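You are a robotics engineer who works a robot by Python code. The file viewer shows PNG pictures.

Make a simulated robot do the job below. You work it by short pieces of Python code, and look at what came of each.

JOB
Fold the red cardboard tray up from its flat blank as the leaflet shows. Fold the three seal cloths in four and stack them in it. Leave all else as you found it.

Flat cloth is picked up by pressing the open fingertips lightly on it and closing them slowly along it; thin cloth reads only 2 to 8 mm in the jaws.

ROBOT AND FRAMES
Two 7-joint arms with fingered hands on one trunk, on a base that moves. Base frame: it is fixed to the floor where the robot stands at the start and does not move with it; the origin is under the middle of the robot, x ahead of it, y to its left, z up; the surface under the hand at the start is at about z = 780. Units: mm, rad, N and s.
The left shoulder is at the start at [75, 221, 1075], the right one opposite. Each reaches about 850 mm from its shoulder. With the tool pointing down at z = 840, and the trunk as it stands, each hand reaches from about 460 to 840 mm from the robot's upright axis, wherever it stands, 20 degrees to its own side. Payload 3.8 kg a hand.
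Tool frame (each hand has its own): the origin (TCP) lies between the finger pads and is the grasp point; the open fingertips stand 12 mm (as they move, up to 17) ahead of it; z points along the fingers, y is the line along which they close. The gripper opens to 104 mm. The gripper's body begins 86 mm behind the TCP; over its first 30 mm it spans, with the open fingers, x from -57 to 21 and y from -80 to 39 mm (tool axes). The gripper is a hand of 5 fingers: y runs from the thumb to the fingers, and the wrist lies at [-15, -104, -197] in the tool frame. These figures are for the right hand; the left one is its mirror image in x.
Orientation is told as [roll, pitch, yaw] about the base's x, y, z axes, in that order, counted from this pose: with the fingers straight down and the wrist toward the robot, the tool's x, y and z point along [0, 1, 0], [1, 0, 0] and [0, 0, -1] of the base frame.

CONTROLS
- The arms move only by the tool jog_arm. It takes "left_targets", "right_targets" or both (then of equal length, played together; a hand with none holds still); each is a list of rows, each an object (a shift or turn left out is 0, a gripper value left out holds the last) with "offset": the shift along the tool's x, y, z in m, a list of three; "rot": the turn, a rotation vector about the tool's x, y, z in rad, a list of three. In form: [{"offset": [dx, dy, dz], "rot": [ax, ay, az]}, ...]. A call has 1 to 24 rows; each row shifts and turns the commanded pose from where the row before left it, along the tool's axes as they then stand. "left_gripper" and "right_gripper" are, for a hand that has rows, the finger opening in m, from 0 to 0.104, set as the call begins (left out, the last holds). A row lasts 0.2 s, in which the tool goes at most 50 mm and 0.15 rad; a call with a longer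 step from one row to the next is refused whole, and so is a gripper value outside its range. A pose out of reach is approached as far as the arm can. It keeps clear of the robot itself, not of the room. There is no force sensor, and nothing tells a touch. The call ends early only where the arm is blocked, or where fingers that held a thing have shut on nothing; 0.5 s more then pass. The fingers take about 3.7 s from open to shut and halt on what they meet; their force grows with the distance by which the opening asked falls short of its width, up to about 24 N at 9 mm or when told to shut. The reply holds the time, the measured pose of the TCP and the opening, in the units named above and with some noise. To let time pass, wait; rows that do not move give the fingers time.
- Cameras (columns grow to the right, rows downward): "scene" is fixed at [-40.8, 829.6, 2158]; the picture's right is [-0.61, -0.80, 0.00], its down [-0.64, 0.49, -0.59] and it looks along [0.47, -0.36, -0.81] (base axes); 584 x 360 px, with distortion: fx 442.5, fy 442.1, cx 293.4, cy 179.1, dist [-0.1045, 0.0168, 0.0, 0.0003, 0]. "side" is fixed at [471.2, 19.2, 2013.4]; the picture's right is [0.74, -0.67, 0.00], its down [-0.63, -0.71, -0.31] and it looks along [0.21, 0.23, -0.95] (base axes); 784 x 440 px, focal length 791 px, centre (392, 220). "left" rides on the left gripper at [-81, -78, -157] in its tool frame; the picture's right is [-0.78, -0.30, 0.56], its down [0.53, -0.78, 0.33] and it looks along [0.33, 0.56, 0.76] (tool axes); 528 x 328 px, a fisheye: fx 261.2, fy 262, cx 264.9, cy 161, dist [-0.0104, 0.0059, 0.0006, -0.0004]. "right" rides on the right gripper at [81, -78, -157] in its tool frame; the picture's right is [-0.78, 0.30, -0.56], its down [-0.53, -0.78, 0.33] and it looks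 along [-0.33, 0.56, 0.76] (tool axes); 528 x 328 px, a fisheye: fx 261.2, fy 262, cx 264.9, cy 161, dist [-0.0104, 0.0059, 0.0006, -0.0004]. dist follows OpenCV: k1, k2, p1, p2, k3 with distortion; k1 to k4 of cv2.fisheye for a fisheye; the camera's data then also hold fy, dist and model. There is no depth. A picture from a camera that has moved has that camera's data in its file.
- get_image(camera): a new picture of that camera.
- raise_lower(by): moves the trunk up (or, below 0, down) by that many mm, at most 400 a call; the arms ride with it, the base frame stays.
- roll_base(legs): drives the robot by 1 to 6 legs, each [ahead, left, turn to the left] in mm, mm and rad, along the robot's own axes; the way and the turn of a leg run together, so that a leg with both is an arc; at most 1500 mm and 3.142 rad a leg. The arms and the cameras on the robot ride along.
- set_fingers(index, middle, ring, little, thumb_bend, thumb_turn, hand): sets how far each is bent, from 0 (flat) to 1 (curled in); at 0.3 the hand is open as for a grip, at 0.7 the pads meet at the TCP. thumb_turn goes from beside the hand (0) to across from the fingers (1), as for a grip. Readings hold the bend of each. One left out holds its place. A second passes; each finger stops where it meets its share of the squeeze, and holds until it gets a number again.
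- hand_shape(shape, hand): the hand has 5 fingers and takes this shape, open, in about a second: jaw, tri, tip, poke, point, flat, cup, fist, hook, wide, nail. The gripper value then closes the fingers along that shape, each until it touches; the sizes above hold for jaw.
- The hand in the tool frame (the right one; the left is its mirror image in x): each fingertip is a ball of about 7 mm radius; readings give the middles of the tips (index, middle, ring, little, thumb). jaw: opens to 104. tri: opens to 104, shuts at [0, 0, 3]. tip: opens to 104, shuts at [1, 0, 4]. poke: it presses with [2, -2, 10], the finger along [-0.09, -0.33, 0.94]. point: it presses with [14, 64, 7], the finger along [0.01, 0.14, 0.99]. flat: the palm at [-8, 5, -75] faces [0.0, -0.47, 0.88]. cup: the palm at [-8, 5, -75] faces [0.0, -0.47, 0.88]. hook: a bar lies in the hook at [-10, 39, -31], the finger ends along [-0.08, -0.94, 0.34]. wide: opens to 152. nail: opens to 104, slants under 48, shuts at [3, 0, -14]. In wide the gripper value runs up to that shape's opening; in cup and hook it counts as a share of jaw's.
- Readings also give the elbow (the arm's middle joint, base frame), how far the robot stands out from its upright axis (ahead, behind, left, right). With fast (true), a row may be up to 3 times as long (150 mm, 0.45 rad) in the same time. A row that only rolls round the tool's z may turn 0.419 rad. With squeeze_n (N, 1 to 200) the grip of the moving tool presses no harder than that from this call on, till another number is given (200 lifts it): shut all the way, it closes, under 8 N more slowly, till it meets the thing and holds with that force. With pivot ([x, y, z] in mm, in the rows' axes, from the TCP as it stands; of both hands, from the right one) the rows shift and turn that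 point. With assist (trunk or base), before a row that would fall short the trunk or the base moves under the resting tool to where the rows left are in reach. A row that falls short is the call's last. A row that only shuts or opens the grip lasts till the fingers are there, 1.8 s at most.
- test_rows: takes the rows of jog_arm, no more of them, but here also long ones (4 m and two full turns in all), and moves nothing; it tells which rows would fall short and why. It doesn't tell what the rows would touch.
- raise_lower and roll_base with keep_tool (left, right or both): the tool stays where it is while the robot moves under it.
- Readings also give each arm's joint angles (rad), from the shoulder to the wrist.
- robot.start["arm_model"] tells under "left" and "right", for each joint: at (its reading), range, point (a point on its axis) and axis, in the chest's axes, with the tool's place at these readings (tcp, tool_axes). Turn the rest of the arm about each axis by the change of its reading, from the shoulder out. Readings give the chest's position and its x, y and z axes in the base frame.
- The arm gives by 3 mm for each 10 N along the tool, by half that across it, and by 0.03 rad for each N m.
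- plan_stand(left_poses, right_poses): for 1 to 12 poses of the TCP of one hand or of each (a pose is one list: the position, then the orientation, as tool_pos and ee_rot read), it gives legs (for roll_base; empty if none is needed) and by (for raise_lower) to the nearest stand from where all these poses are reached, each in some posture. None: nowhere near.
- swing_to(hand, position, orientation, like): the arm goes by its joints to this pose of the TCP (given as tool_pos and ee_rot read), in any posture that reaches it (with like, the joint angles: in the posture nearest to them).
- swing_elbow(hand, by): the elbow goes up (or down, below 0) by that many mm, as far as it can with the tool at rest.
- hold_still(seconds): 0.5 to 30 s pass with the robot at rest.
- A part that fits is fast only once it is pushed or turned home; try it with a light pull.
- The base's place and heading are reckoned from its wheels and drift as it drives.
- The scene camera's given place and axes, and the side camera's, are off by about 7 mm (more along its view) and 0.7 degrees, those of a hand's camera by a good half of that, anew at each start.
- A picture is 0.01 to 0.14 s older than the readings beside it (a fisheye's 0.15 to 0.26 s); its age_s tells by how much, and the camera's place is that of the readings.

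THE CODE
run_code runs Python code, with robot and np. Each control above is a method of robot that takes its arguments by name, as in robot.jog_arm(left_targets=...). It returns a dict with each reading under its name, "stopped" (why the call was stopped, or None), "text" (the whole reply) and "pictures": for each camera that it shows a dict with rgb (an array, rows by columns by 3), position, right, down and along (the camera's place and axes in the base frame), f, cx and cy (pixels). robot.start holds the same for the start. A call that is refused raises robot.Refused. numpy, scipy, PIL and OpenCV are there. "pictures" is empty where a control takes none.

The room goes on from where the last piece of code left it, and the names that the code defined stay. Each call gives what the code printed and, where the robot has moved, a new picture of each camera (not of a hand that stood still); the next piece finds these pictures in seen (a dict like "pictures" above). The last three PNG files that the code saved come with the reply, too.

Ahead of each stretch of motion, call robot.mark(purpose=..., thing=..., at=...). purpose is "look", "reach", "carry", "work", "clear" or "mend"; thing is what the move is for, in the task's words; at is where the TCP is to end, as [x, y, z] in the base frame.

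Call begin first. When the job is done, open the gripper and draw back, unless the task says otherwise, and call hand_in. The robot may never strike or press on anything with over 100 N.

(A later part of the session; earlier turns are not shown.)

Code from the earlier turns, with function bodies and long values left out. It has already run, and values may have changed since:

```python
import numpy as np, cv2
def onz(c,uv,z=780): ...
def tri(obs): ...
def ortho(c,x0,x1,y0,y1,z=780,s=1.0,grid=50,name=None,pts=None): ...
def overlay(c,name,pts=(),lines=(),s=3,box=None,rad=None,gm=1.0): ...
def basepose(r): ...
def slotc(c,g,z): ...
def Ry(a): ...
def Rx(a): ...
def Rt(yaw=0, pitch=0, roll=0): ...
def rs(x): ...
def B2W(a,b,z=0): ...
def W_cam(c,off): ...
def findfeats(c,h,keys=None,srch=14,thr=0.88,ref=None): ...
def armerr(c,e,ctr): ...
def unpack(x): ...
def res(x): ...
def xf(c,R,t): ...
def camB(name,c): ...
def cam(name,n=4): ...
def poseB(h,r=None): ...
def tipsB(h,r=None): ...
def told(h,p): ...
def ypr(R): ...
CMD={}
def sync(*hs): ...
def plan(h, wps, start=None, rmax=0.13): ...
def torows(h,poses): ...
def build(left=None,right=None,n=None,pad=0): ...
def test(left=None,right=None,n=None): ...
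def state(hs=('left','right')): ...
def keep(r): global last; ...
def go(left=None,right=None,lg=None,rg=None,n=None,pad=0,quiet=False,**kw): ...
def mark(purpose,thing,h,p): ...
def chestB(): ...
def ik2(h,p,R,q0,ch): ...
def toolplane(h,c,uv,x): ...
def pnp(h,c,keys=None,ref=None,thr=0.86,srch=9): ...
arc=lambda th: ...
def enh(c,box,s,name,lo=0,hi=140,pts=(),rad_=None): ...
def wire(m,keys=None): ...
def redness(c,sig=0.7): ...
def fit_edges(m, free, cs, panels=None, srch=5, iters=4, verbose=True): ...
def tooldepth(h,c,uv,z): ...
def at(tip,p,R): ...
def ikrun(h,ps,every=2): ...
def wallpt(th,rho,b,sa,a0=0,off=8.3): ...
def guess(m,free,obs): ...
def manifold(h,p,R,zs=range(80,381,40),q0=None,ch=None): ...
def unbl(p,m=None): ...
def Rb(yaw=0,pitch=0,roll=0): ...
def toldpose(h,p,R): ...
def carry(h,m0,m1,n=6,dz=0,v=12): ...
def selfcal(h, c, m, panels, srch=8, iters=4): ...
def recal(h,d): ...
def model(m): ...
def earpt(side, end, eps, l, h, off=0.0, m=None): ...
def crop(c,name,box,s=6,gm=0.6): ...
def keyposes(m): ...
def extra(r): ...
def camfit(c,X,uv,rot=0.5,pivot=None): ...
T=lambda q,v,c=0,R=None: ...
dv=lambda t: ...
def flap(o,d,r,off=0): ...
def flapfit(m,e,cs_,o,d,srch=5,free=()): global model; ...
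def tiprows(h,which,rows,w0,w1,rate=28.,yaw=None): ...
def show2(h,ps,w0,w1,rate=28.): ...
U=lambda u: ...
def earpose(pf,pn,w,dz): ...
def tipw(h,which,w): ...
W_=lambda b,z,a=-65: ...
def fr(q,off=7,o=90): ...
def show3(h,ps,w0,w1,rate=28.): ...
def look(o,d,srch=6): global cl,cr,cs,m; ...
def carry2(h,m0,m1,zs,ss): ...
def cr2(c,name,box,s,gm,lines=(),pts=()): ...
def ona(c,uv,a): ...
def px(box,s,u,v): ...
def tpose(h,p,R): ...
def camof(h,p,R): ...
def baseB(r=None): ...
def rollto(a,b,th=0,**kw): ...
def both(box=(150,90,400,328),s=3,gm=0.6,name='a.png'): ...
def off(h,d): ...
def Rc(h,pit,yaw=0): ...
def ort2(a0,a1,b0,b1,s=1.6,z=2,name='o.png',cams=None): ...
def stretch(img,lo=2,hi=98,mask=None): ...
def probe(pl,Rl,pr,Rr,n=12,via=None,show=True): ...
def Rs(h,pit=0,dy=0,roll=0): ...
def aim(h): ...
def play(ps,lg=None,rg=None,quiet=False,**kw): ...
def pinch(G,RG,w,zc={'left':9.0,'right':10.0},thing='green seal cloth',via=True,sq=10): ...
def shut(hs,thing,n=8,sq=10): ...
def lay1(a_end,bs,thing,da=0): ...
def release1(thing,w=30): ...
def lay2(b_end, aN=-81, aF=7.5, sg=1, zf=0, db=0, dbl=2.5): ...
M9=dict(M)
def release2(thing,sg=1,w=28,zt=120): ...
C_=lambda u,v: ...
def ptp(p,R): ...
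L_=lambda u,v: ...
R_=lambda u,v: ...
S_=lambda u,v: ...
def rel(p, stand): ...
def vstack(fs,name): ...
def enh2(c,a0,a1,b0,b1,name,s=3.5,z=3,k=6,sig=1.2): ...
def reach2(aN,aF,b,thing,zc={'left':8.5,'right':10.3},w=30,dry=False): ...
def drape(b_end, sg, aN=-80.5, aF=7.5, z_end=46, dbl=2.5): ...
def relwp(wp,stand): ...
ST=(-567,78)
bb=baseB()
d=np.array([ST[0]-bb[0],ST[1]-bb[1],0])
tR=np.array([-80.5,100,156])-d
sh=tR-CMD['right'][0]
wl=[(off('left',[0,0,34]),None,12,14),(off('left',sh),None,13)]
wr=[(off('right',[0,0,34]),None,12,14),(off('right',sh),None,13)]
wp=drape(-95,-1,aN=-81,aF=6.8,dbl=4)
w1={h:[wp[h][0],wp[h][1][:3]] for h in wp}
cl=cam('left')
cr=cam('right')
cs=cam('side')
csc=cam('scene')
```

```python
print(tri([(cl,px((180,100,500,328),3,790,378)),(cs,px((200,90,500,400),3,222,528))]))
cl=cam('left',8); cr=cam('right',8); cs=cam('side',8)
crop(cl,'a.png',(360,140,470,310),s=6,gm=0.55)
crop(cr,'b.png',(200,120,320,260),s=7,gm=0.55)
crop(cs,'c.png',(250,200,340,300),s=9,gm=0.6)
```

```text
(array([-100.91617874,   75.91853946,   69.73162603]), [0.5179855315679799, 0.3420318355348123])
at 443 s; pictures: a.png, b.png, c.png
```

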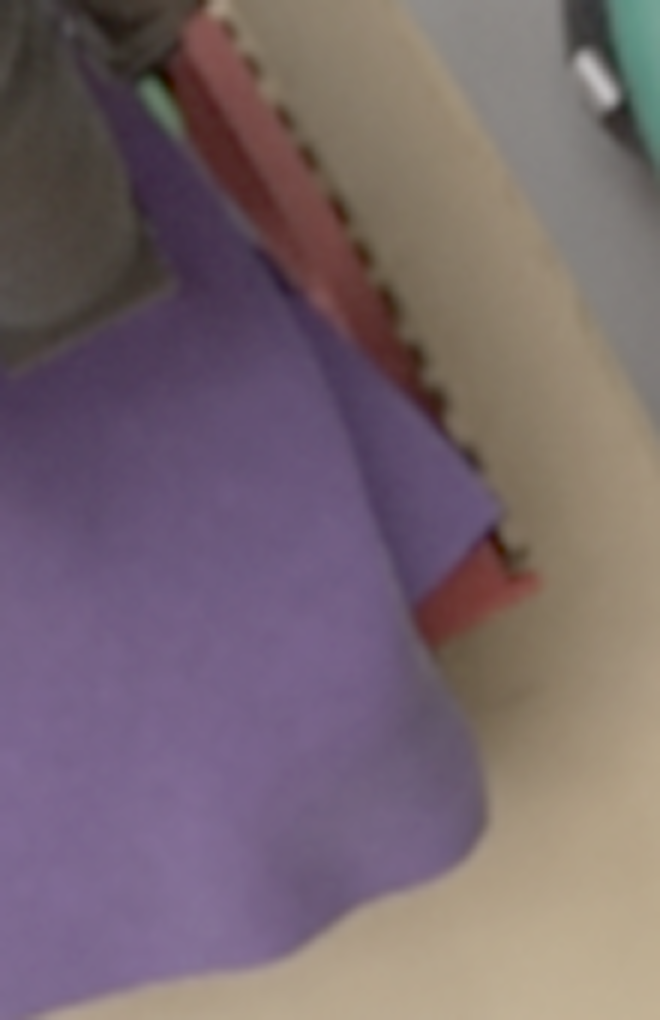

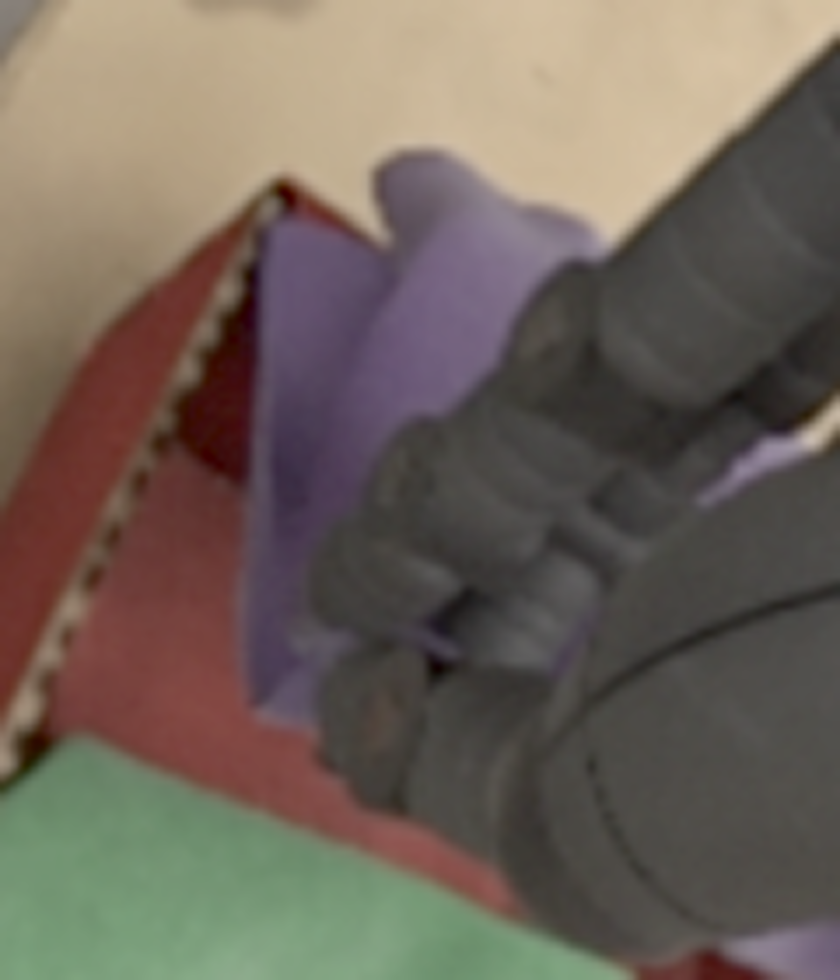

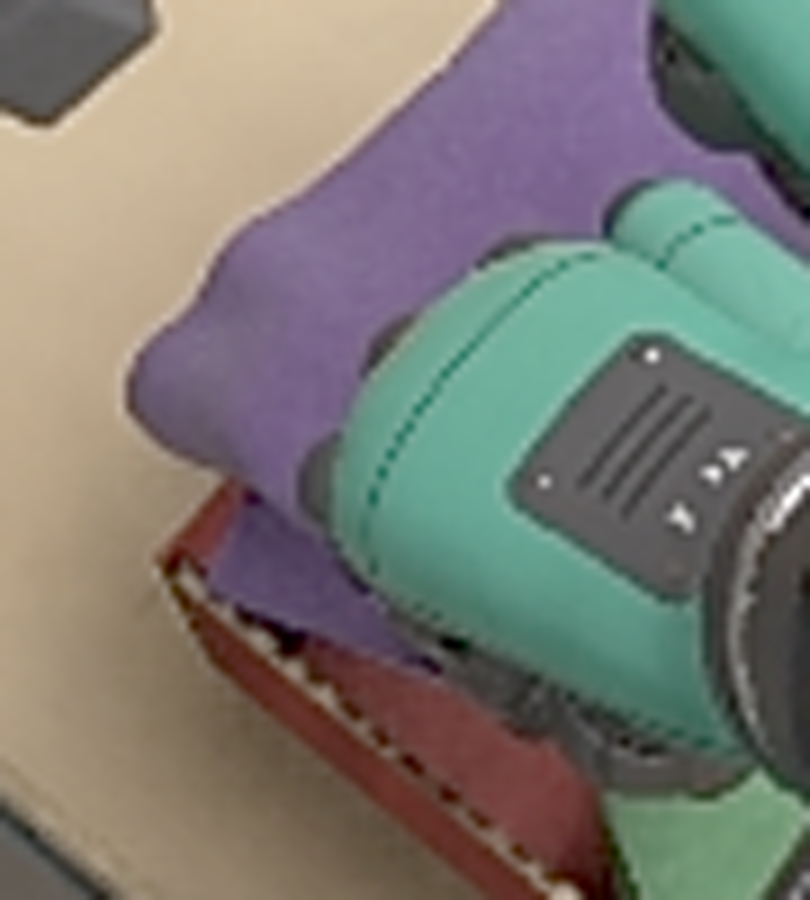

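```python
w2={h:wp[h][2:] for h in wp}
go(**w2,pad=1)
cl=cam('left'); cr=cam('right'); cs=cam('side'); csc=cam('scene')
crop(cl,'a.png',(180,100,500,328),s=3,gm=0.6)
crop(csc,'b.png',(240,130,360,245),s=7,gm=0.8)
crop(cs,'c.png',(250,170,490,400),s=4,gm=0.7)
```

```text
left p [  6.7 -91.   45.3] ypr [-89.1  12.   -0. ] err [-0.1  0.  -0.7] [-0.  -0.  -0.1] w 0.0 q [ 1.64 -0.17 -1.38  0.75  1.58 -1.26 -0.68]
   tips [[1.3, -95.3, 39.4], [18.2, -92.9, 41.3], [34.8, -90.1, 44.6], [50.1, -95.0, 56.6], [6.4, -82.3, 44.6]]
right p [-80.1 -94.4  46.1] ypr [ 91.2 -12.    0.1] err [0.9 0.6 0.1] [-0.   0.1  0.2] w 0.0 q [ 1.34  1.09 -1.22  1.74  2.13 -1.12 -1.17]
   tips [[-86.5, -92.0, 42.2], [-69.0, -88.5, 43.6], [-51.9, -93.8, 45.2], [-36.9, -93.7, 58.6], [-79.6, -104.0, 40.9]]
at 446 s; pictures: scene, right, left, side, a.png, b.png, c.png
```

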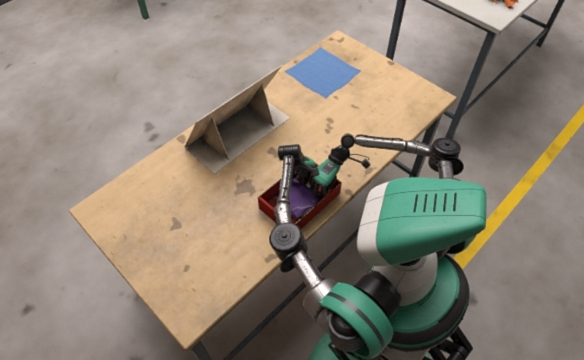

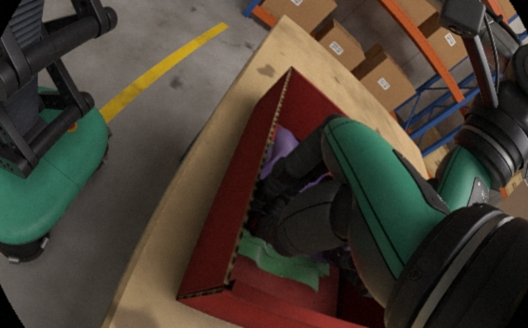

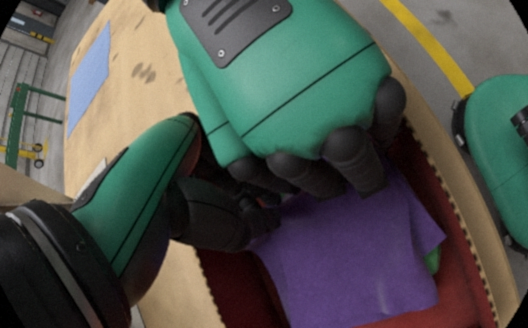

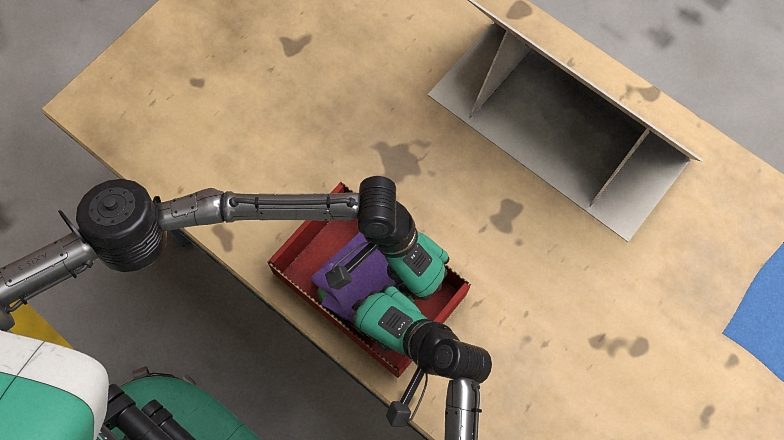

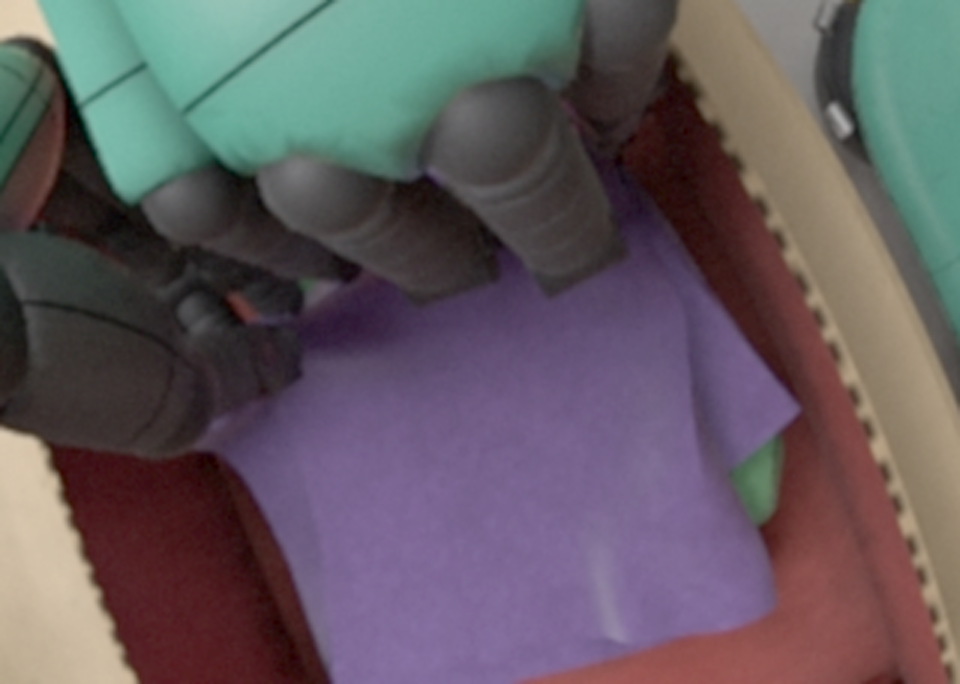

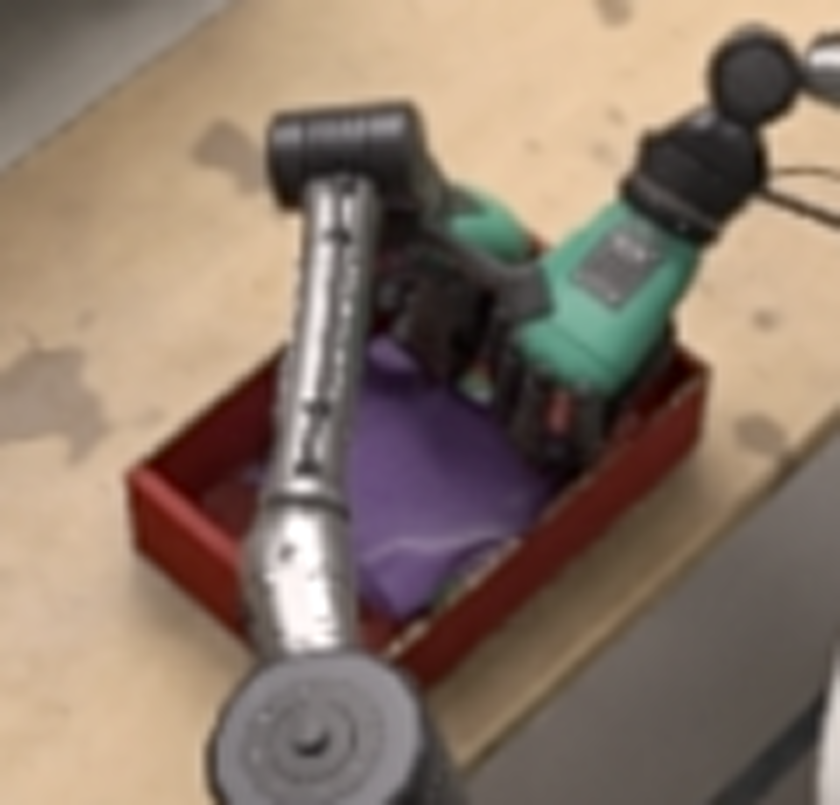

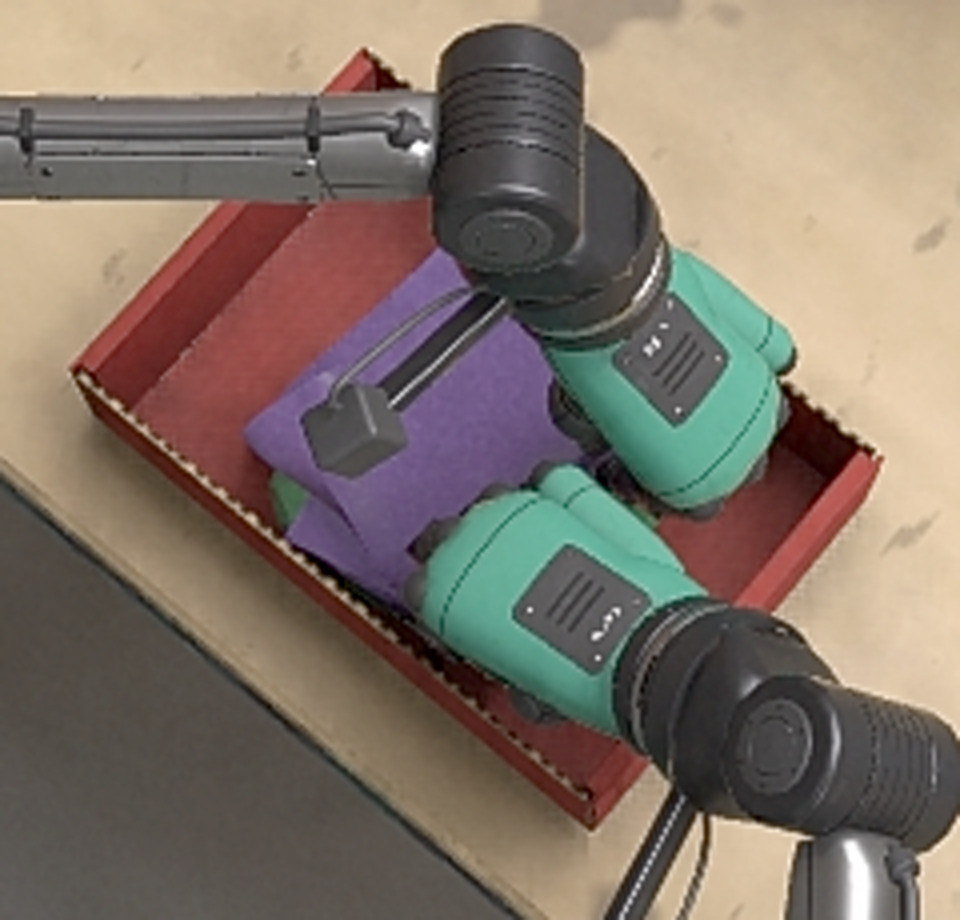

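```python
cl=cam('left',8); cr=cam('right',8); cs=cam('side',8); csc=cam('scene',8)
ort2(-120,80,-150,90,s=2.6,z=18,name='a.png',cams=(cl,cs,csc))
crop(cl,'b.png',(230,150,470,328),s=5,gm=0.55)
print(tri([(cl,px((180,100,500,328),3,800,408)),(cs,px((250,170,490,400),4,285,540))]))
print(tri([(cl,px((180,100,500,328),3,773,608)),(cs,px((250,170,490,400),4,246,428)),(csc,px((240,130,360,245),7,397,617))]))
```

```text
(array([-97.00756284, -12.16762112,  30.49700643]), [1.0661320089475415, 0.5142829374784744])
(array([-72.62480419,  29.29161286,  26.89942595]), [1.4938195625930728, 0.9181620114152657, 0.08617103435520758])
at 446 s; pictures: _o.png, a.png, b.png
```

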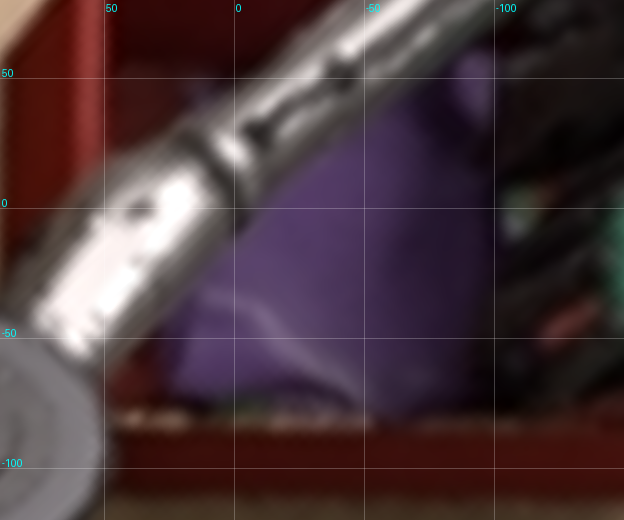

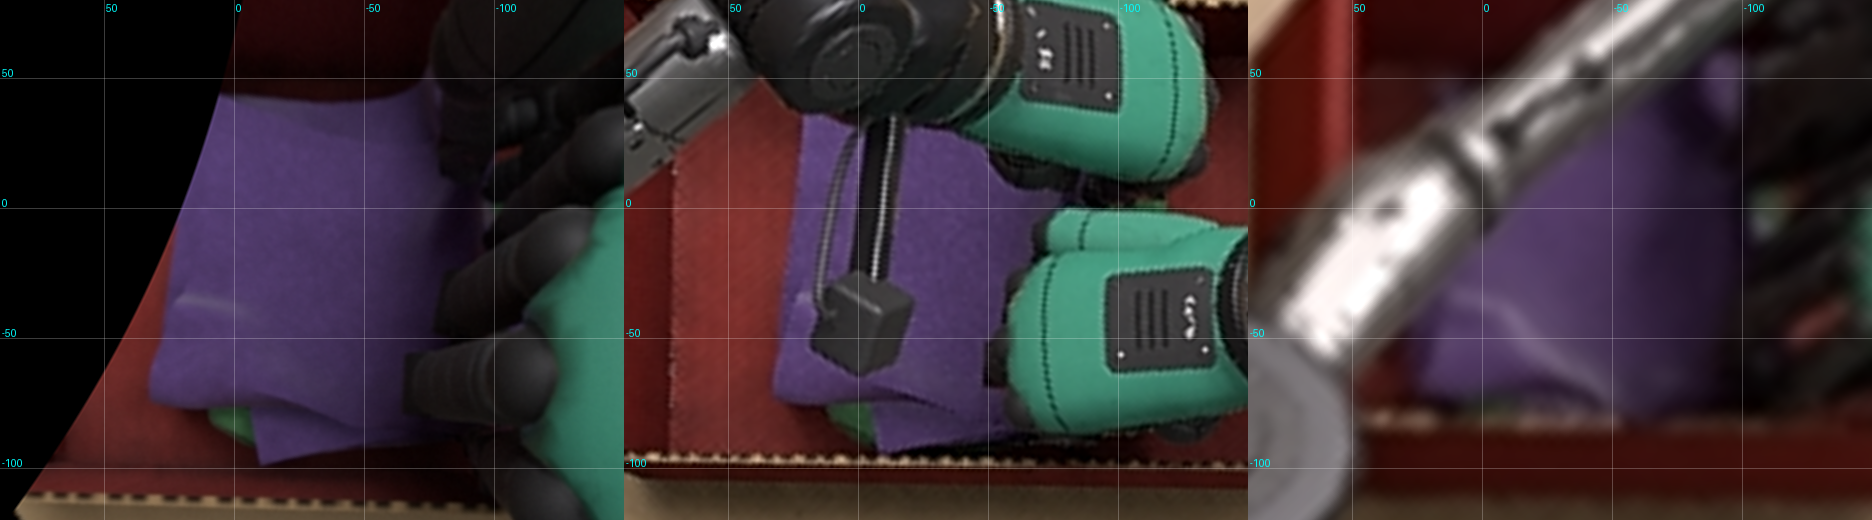

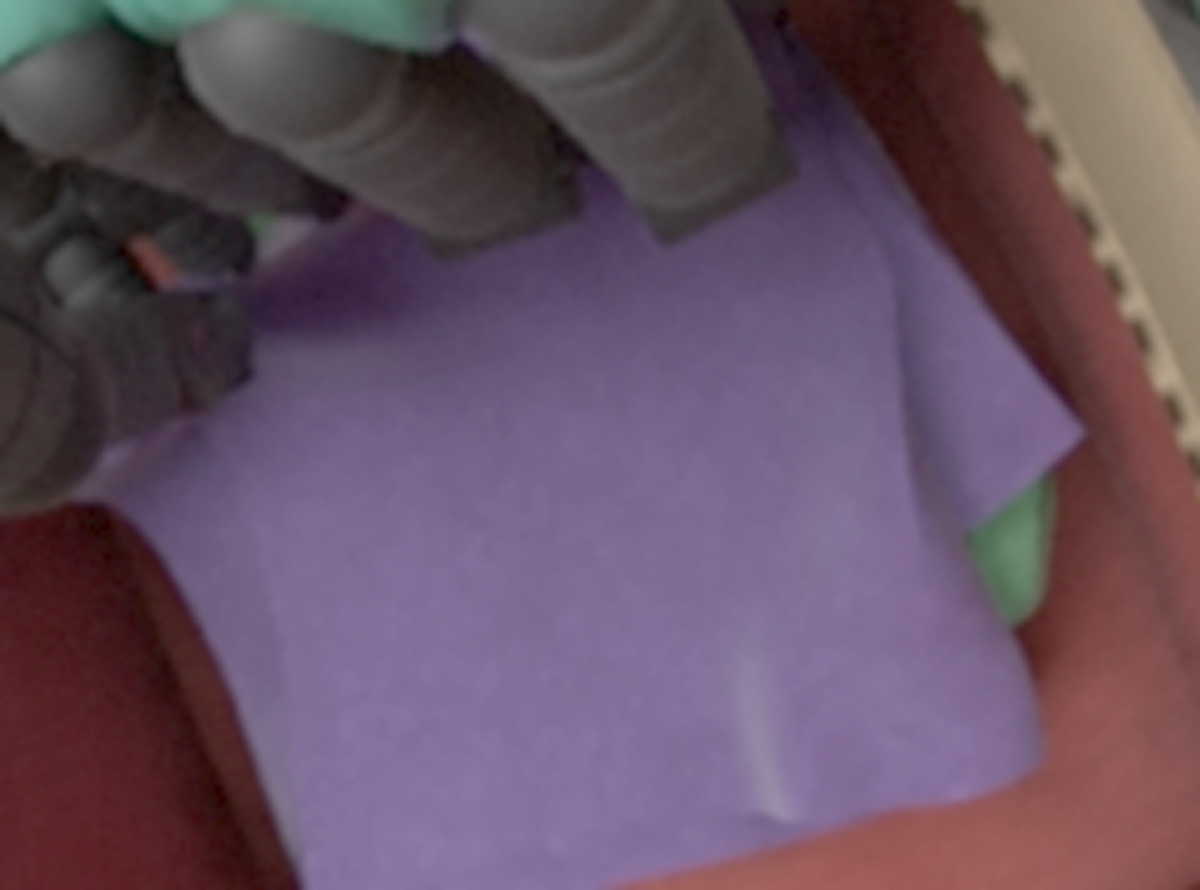

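```python
def release2(thing,sg=1,w=28,zt=125):
    wp={}
    for h,yw,m in(('left',-89,-1),('right',91,1)):
        z0=CMD[h][0][2]
        wp[h]=[(off(h,[0,1.0*sg,-2]),None,0.7),(off(h,[0,2.5*sg,6]),None,3),(off(h,[0,0,40]),Rt(yw,m*sg*6,0),10,10),(off(h,[0,-4*sg,zt-z0]),Rt(yw,0,0),14)]
    mark('clear',thing,h='right',p=wp['right'][-1][0]); return go(**wp,lg=w,rg=w,pad=0)
release2('purple seal cloth',sg=-1)
cl=cam('left'); cr=cam('right'); cs=cam('side'); csc=cam('scene')
both(box=(100,60,528,328),s=2,name='a.png')
crop(cs,'b.png',(250,170,490,400),s=4,gm=0.7)
crop(csc,'c.png',(240,130,360,245),s=7,gm=0.8)
```

```text
left p [  7.2 -86.5 125.4] ypr [-89.   -0.1  -0.1] err [0.4 0.5 0.4] [-0.1  0.1  0. ] w 28.6 q [ 1.73  0.02 -1.36  1.    1.77 -1.18 -0.64]
   tips [[1.5, -107.4, 121.7], [18.5, -107.9, 122.3], [34.1, -108.9, 125.9], [49.4, -109.7, 137.9], [7.1, -65.0, 122.5]]
right p [-81.3 -90.7 125.1] ypr [91.   0.   0.3] err [-0.3  0.3  0.1] [-0.   0.3  0. ] w 28.9 q [ 1.59  1.03 -1.23  1.8   1.99 -1.32 -0.86]
   tips [[-87.3, -70.4, 120.8], [-70.9, -69.9, 121.2], [-54.6, -69.2, 124.7], [-38.4, -67.6, 136.4], [-81.4, -112.8, 122.3]]
at 450 s; pictures: scene, right, left, side, a.png, b.png, c.png
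```

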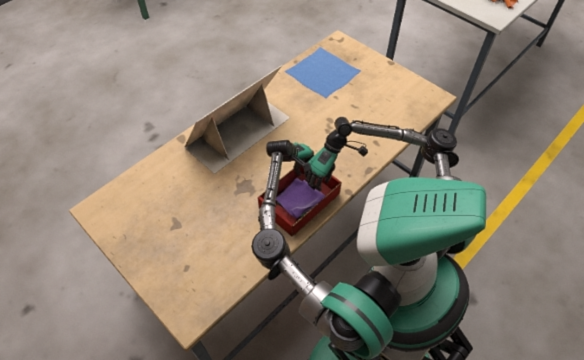

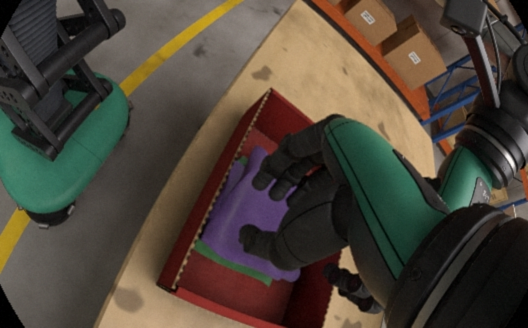

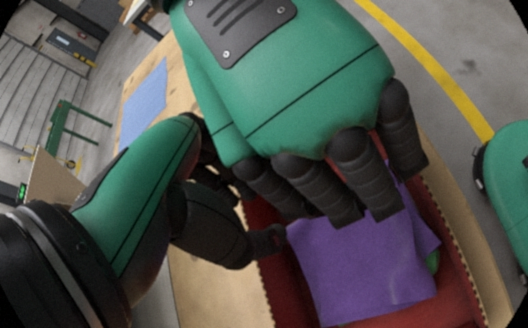

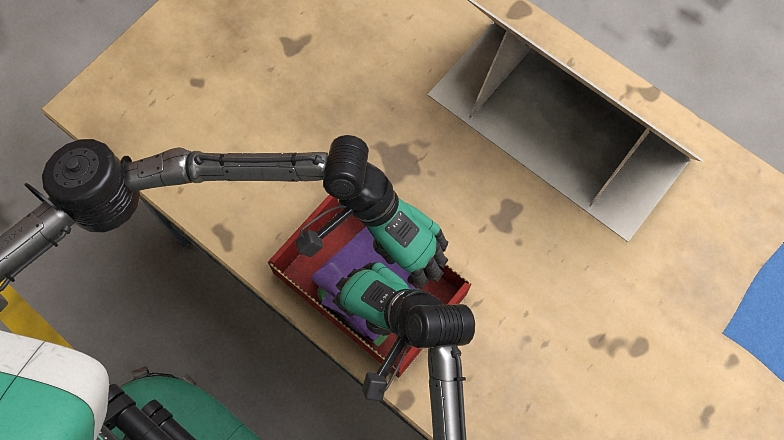

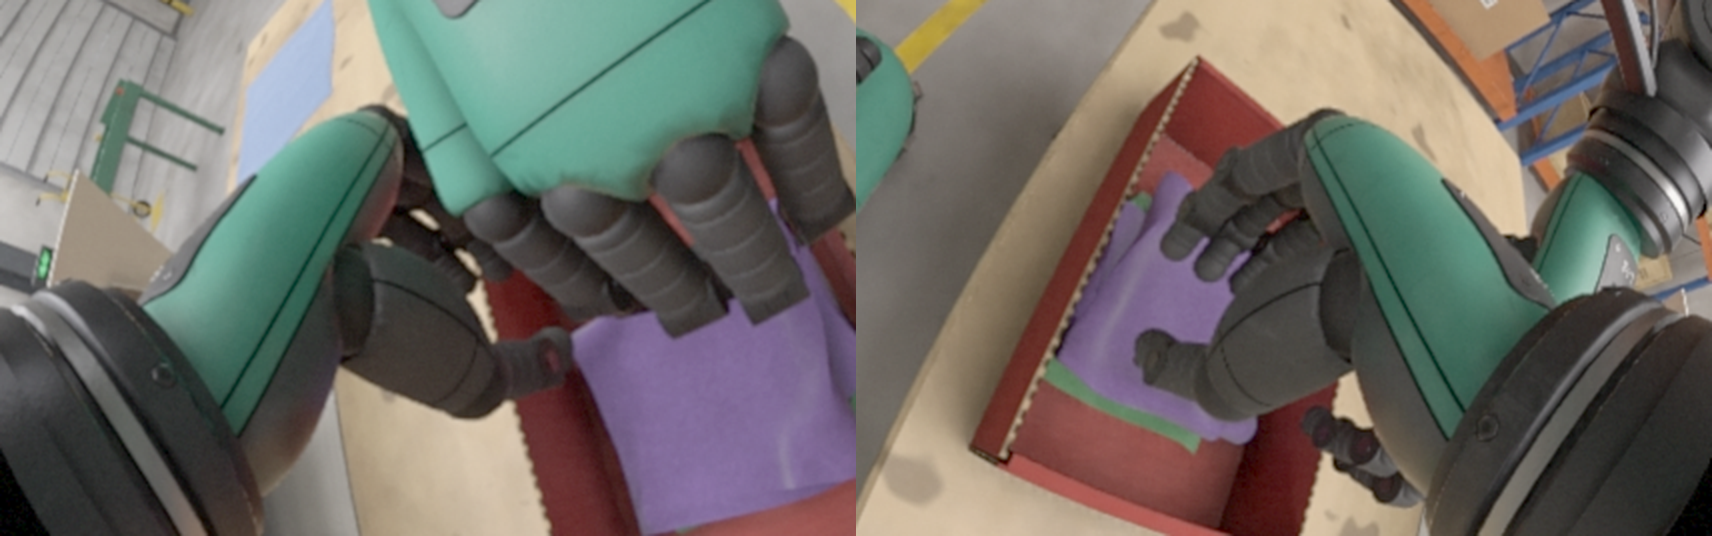

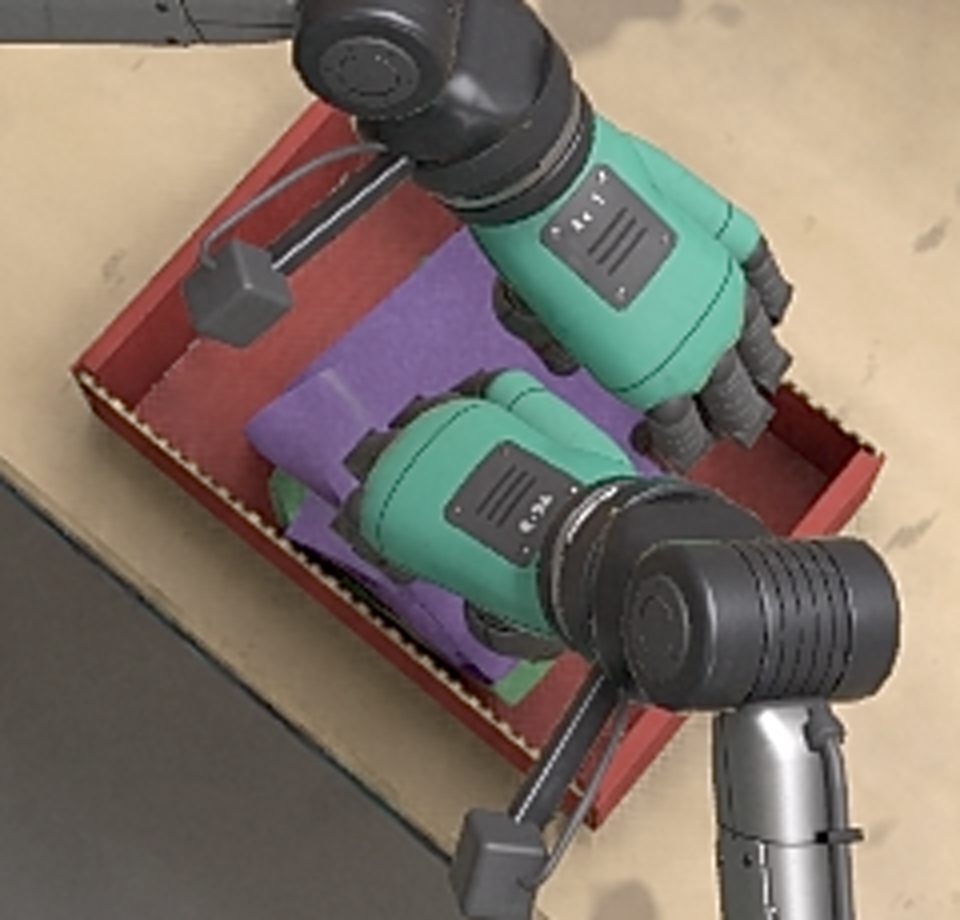

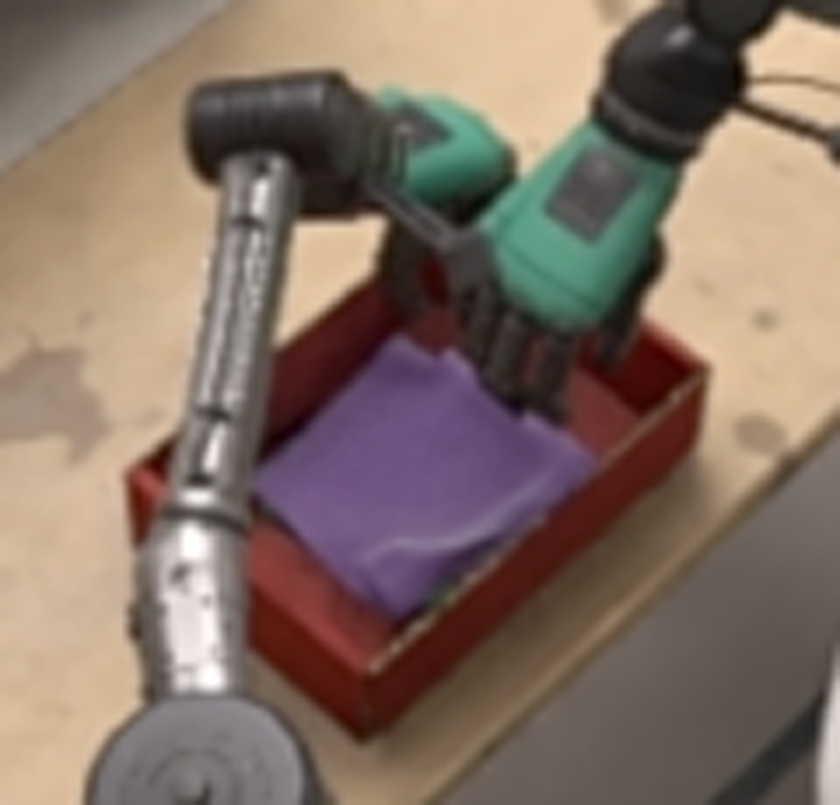

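```python
wl=[(np.array([13,-30,140.]),Rt(-80,0,0),18,20),(np.array([28,25,150.]),Rt(-42,0,-1.5),18,15),(np.array([42,55,150.]),Rc('left',0),16)]
wr=[(np.array([-77,-135,138.]),Rt(84,0,0),20,20),(np.array([-25,-158,150.]),Rt(45,0,1.5),22,25),(np.array([42,-160,150.]),Rc('right',0),20)]
ps=build(left=wl,right=wr)
print([(int(np.linalg.norm(l[0]-r_[0])),round(ypr(l[1])[0]),round(ypr(r_[1])[0])) for l,r_ in zip(ps['left'],ps['right'])])
test(left=wl,right=wr)
print('other table corner',onz(csc,(499,31),0),onz(csc,(535,0),0),onz(csc,(420,0),0))
crop(csc,'a.png',(300,0,584,180),s=4,gm=0.9)
```

```text
[(95, -86, 88), (112, -84, 85), (127, -81, 80), (139, -76, 74), (149, -69, 67), (159, -62, 60), (169, -55, 53), (179, -47, 46), (187, -40, 39), (193, -33, 32), (198, -26, 25), (203, -19, 18), (209, -12, 11), (215, -4, 5)]
14 rows: every row is in reach
left fingertips at the last pose, as now bent (base frame): [[733.0, 357.0, 926.0], [731.0, 374.0, 925.0], [731.0, 390.0, 928.0], [731.0, 406.0, 940.0], [690.0, 359.0, 927.0]]
right fingertips at the last pose, as now bent (base frame): [[775.0, 167.0, 929.0], [779.0, 150.0, 928.0], [783.0, 134.0, 930.0], [789.0, 119.0, 942.0], [735.0, 150.0, 930.0]]
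other table corner [  -55.49607097 -1578.64653236     0.        ] [  -65.36210708 -2039.32745772     0.        ] [  413.61998102 -1518.24158759     0.        ]
at 450 s; pictures: scene, side, a.png
```

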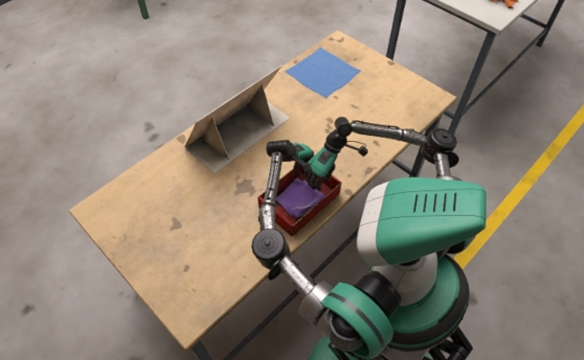

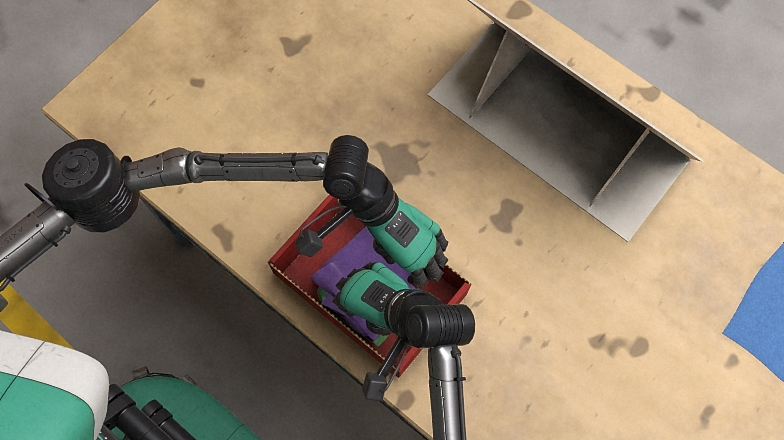

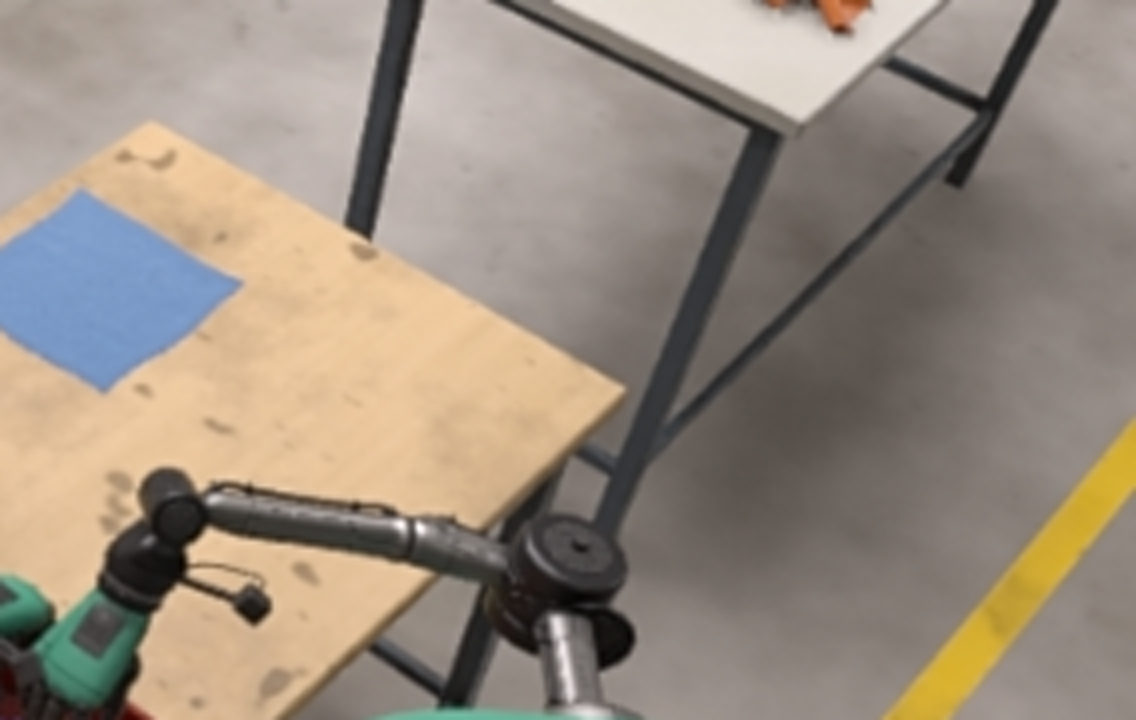

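```python
mark('clear','purple seal cloth',h='right',p=wr[-1][0])
go(left=wl,right=wr,pad=1)
cl=cam('left',8); cr=cam('right',8); cs=cam('side',8); csc=cam('scene',8)
ort2(-130,90,-190,100,s=2.6,z=20,name='a.png')
crop(cs,'b.png',(280,200,460,370),s=5,gm=0.7)
crop(csc,'c.png',(255,150,345,240),s=9,gm=0.8)
```

```text
left p [ 42.   55.7 150.5] ypr [-4.4 -0.2 -3. ] err [0.  0.7 0.5] [ 0.  -0.2  0.1] w 28.6 q [ 1.96  0.42 -1.61  1.62  1.13 -1.28  1.22]
   tips [[62.3, 47.8, 147.2], [64.4, 64.7, 146.9], [66.9, 80.3, 149.7], [69.2, 96.0, 160.9], [20.6, 57.5, 147.5]]
right p [  41.4 -159.   150.1] ypr [4.3 0.  3. ] err [-0.6  1.   0.1] [ 0.   0.  -0.2] w 28.9 q [ 1.76  1.02 -1.36  1.78  1.21 -1.21  0.73]
   tips [[61.3, -151.7, 146.0], [62.8, -168.0, 145.7], [64.5, -184.4, 148.4], [67.0, -201.0, 159.3], [19.4, -160.0, 147.4]]
at 454 s; pictures: scene, right, left, side, a.png, b.png, c.png
```

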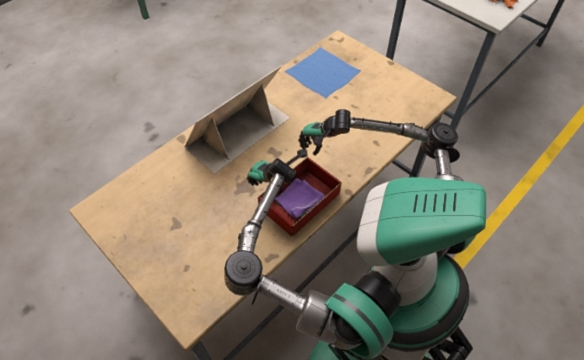

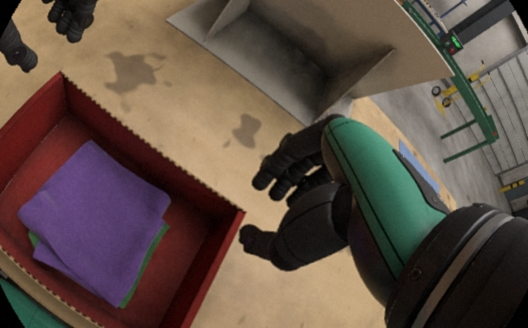

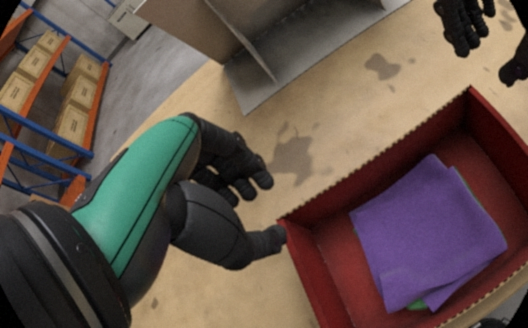

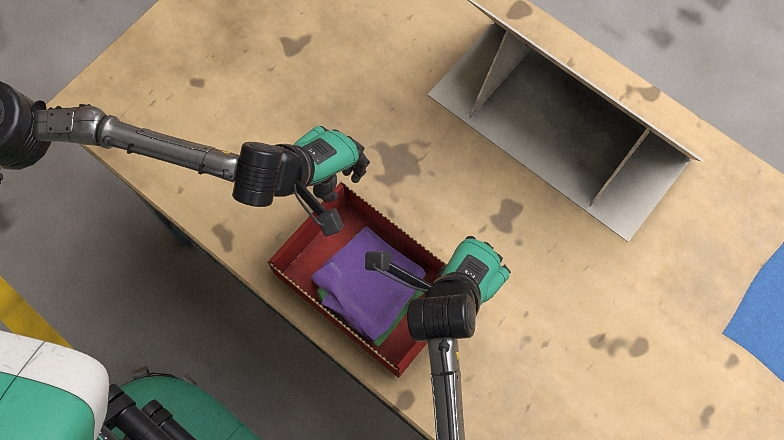

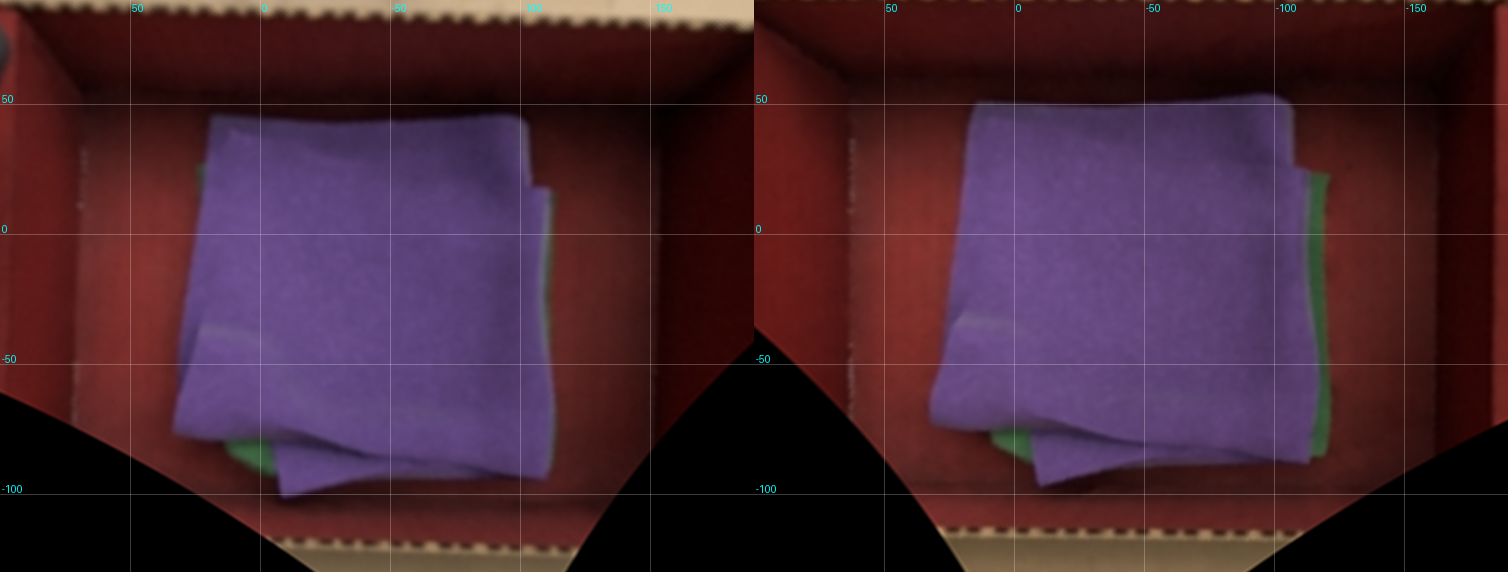

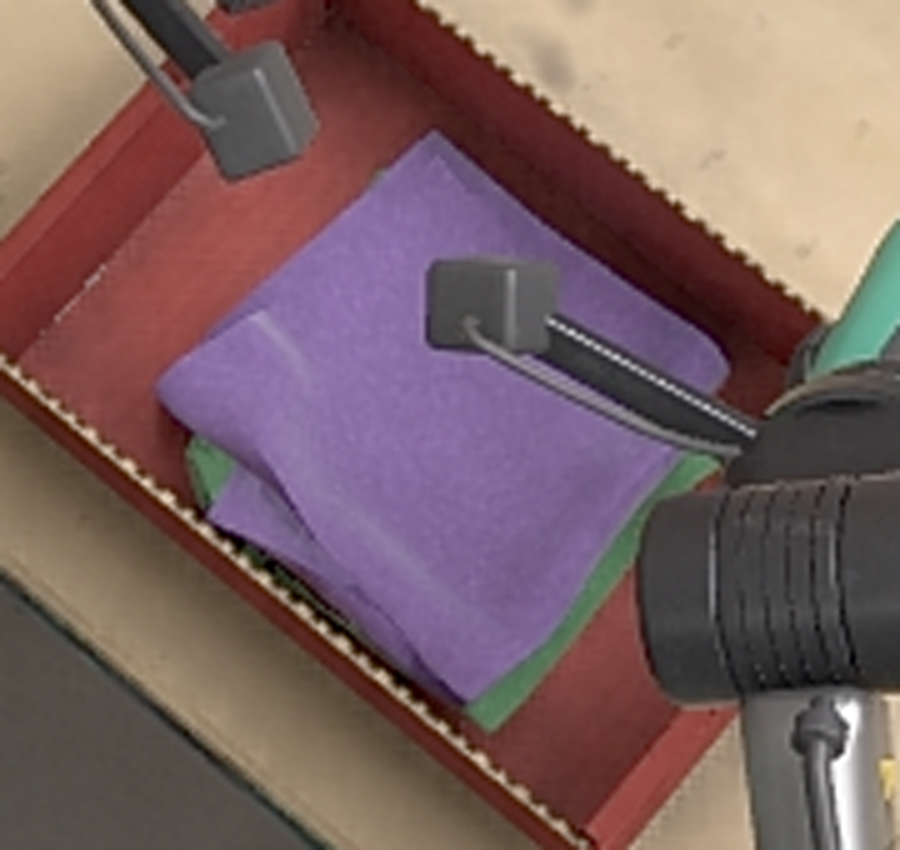

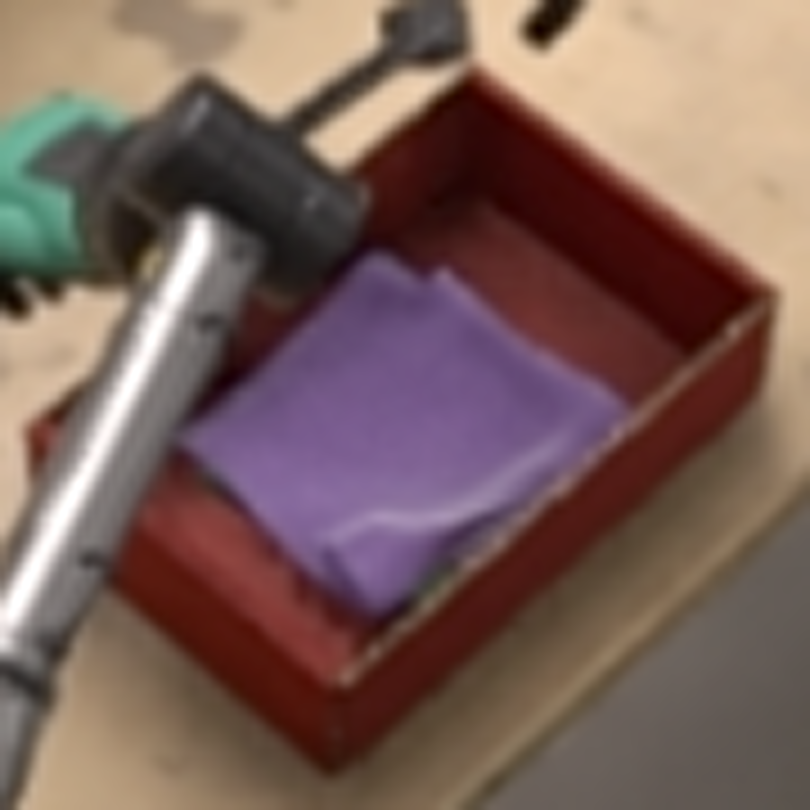

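```python
for ST in ((-465,-600),(-465,-570)):
    wl=[(rel([266,-553,30],ST),Rc('left',6),30),(rel([266,-553,10],ST),Rc('left',6),30),(rel([125,-553,10],ST),Rc('left',6),40),(rel([262,-553,10],ST),Rc('left',0),40),(rel([262,-553,150],ST),Rc('left',0),40),(rel([66,-553,17],ST),Rc('left',-25),40)]
    wr=[(rel([270,-762,30],ST),Rc('right',6),30),(rel([270,-762,10],ST),Rc('right',6),30),(rel([125,-762,10],ST),Rc('right',6),40),(rel([262,-762,10],ST),Rc('right',0),40),(rel([262,-762,150],ST),Rc('right',0),40),(rel([66,-762,17],ST),Rc('right',-25),40)]
    print(ST); test(left=wl,right=wr,n=24)
ortho(csc,-160,620,-960,-300,z=1,s=1.2,name='a.png')
```

```text
(-465, -600)
24 rows: every row is in reach
left fingertips at the last pose, as now bent (base frame): [[641.0, 407.0, 803.0], [640.0, 424.0, 802.0], [638.0, 440.0, 805.0], [634.0, 455.0, 816.0], [602.0, 409.0, 785.0]]
right fingertips at the last pose, as now bent (base frame): [[679.0, 222.0, 805.0], [684.0, 206.0, 804.0], [687.0, 190.0, 806.0], [688.0, 173.0, 818.0], [643.0, 207.0, 788.0]]
(-465, -570)
24 rows: every row is in reach
left fingertips at the last pose, as now bent (base frame): [[646.0, 378.0, 802.0], [644.0, 395.0, 802.0], [642.0, 411.0, 805.0], [638.0, 426.0, 816.0], [606.0, 380.0, 785.0]]
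right fingertips at the last pose, as now bent (base frame): [[684.0, 192.0, 805.0], [689.0, 176.0, 804.0], [692.0, 160.0, 806.0], [693.0, 143.0, 818.0], [648.0, 177.0, 788.0]]
at 454 s; pictures: scene, side, a.png
```

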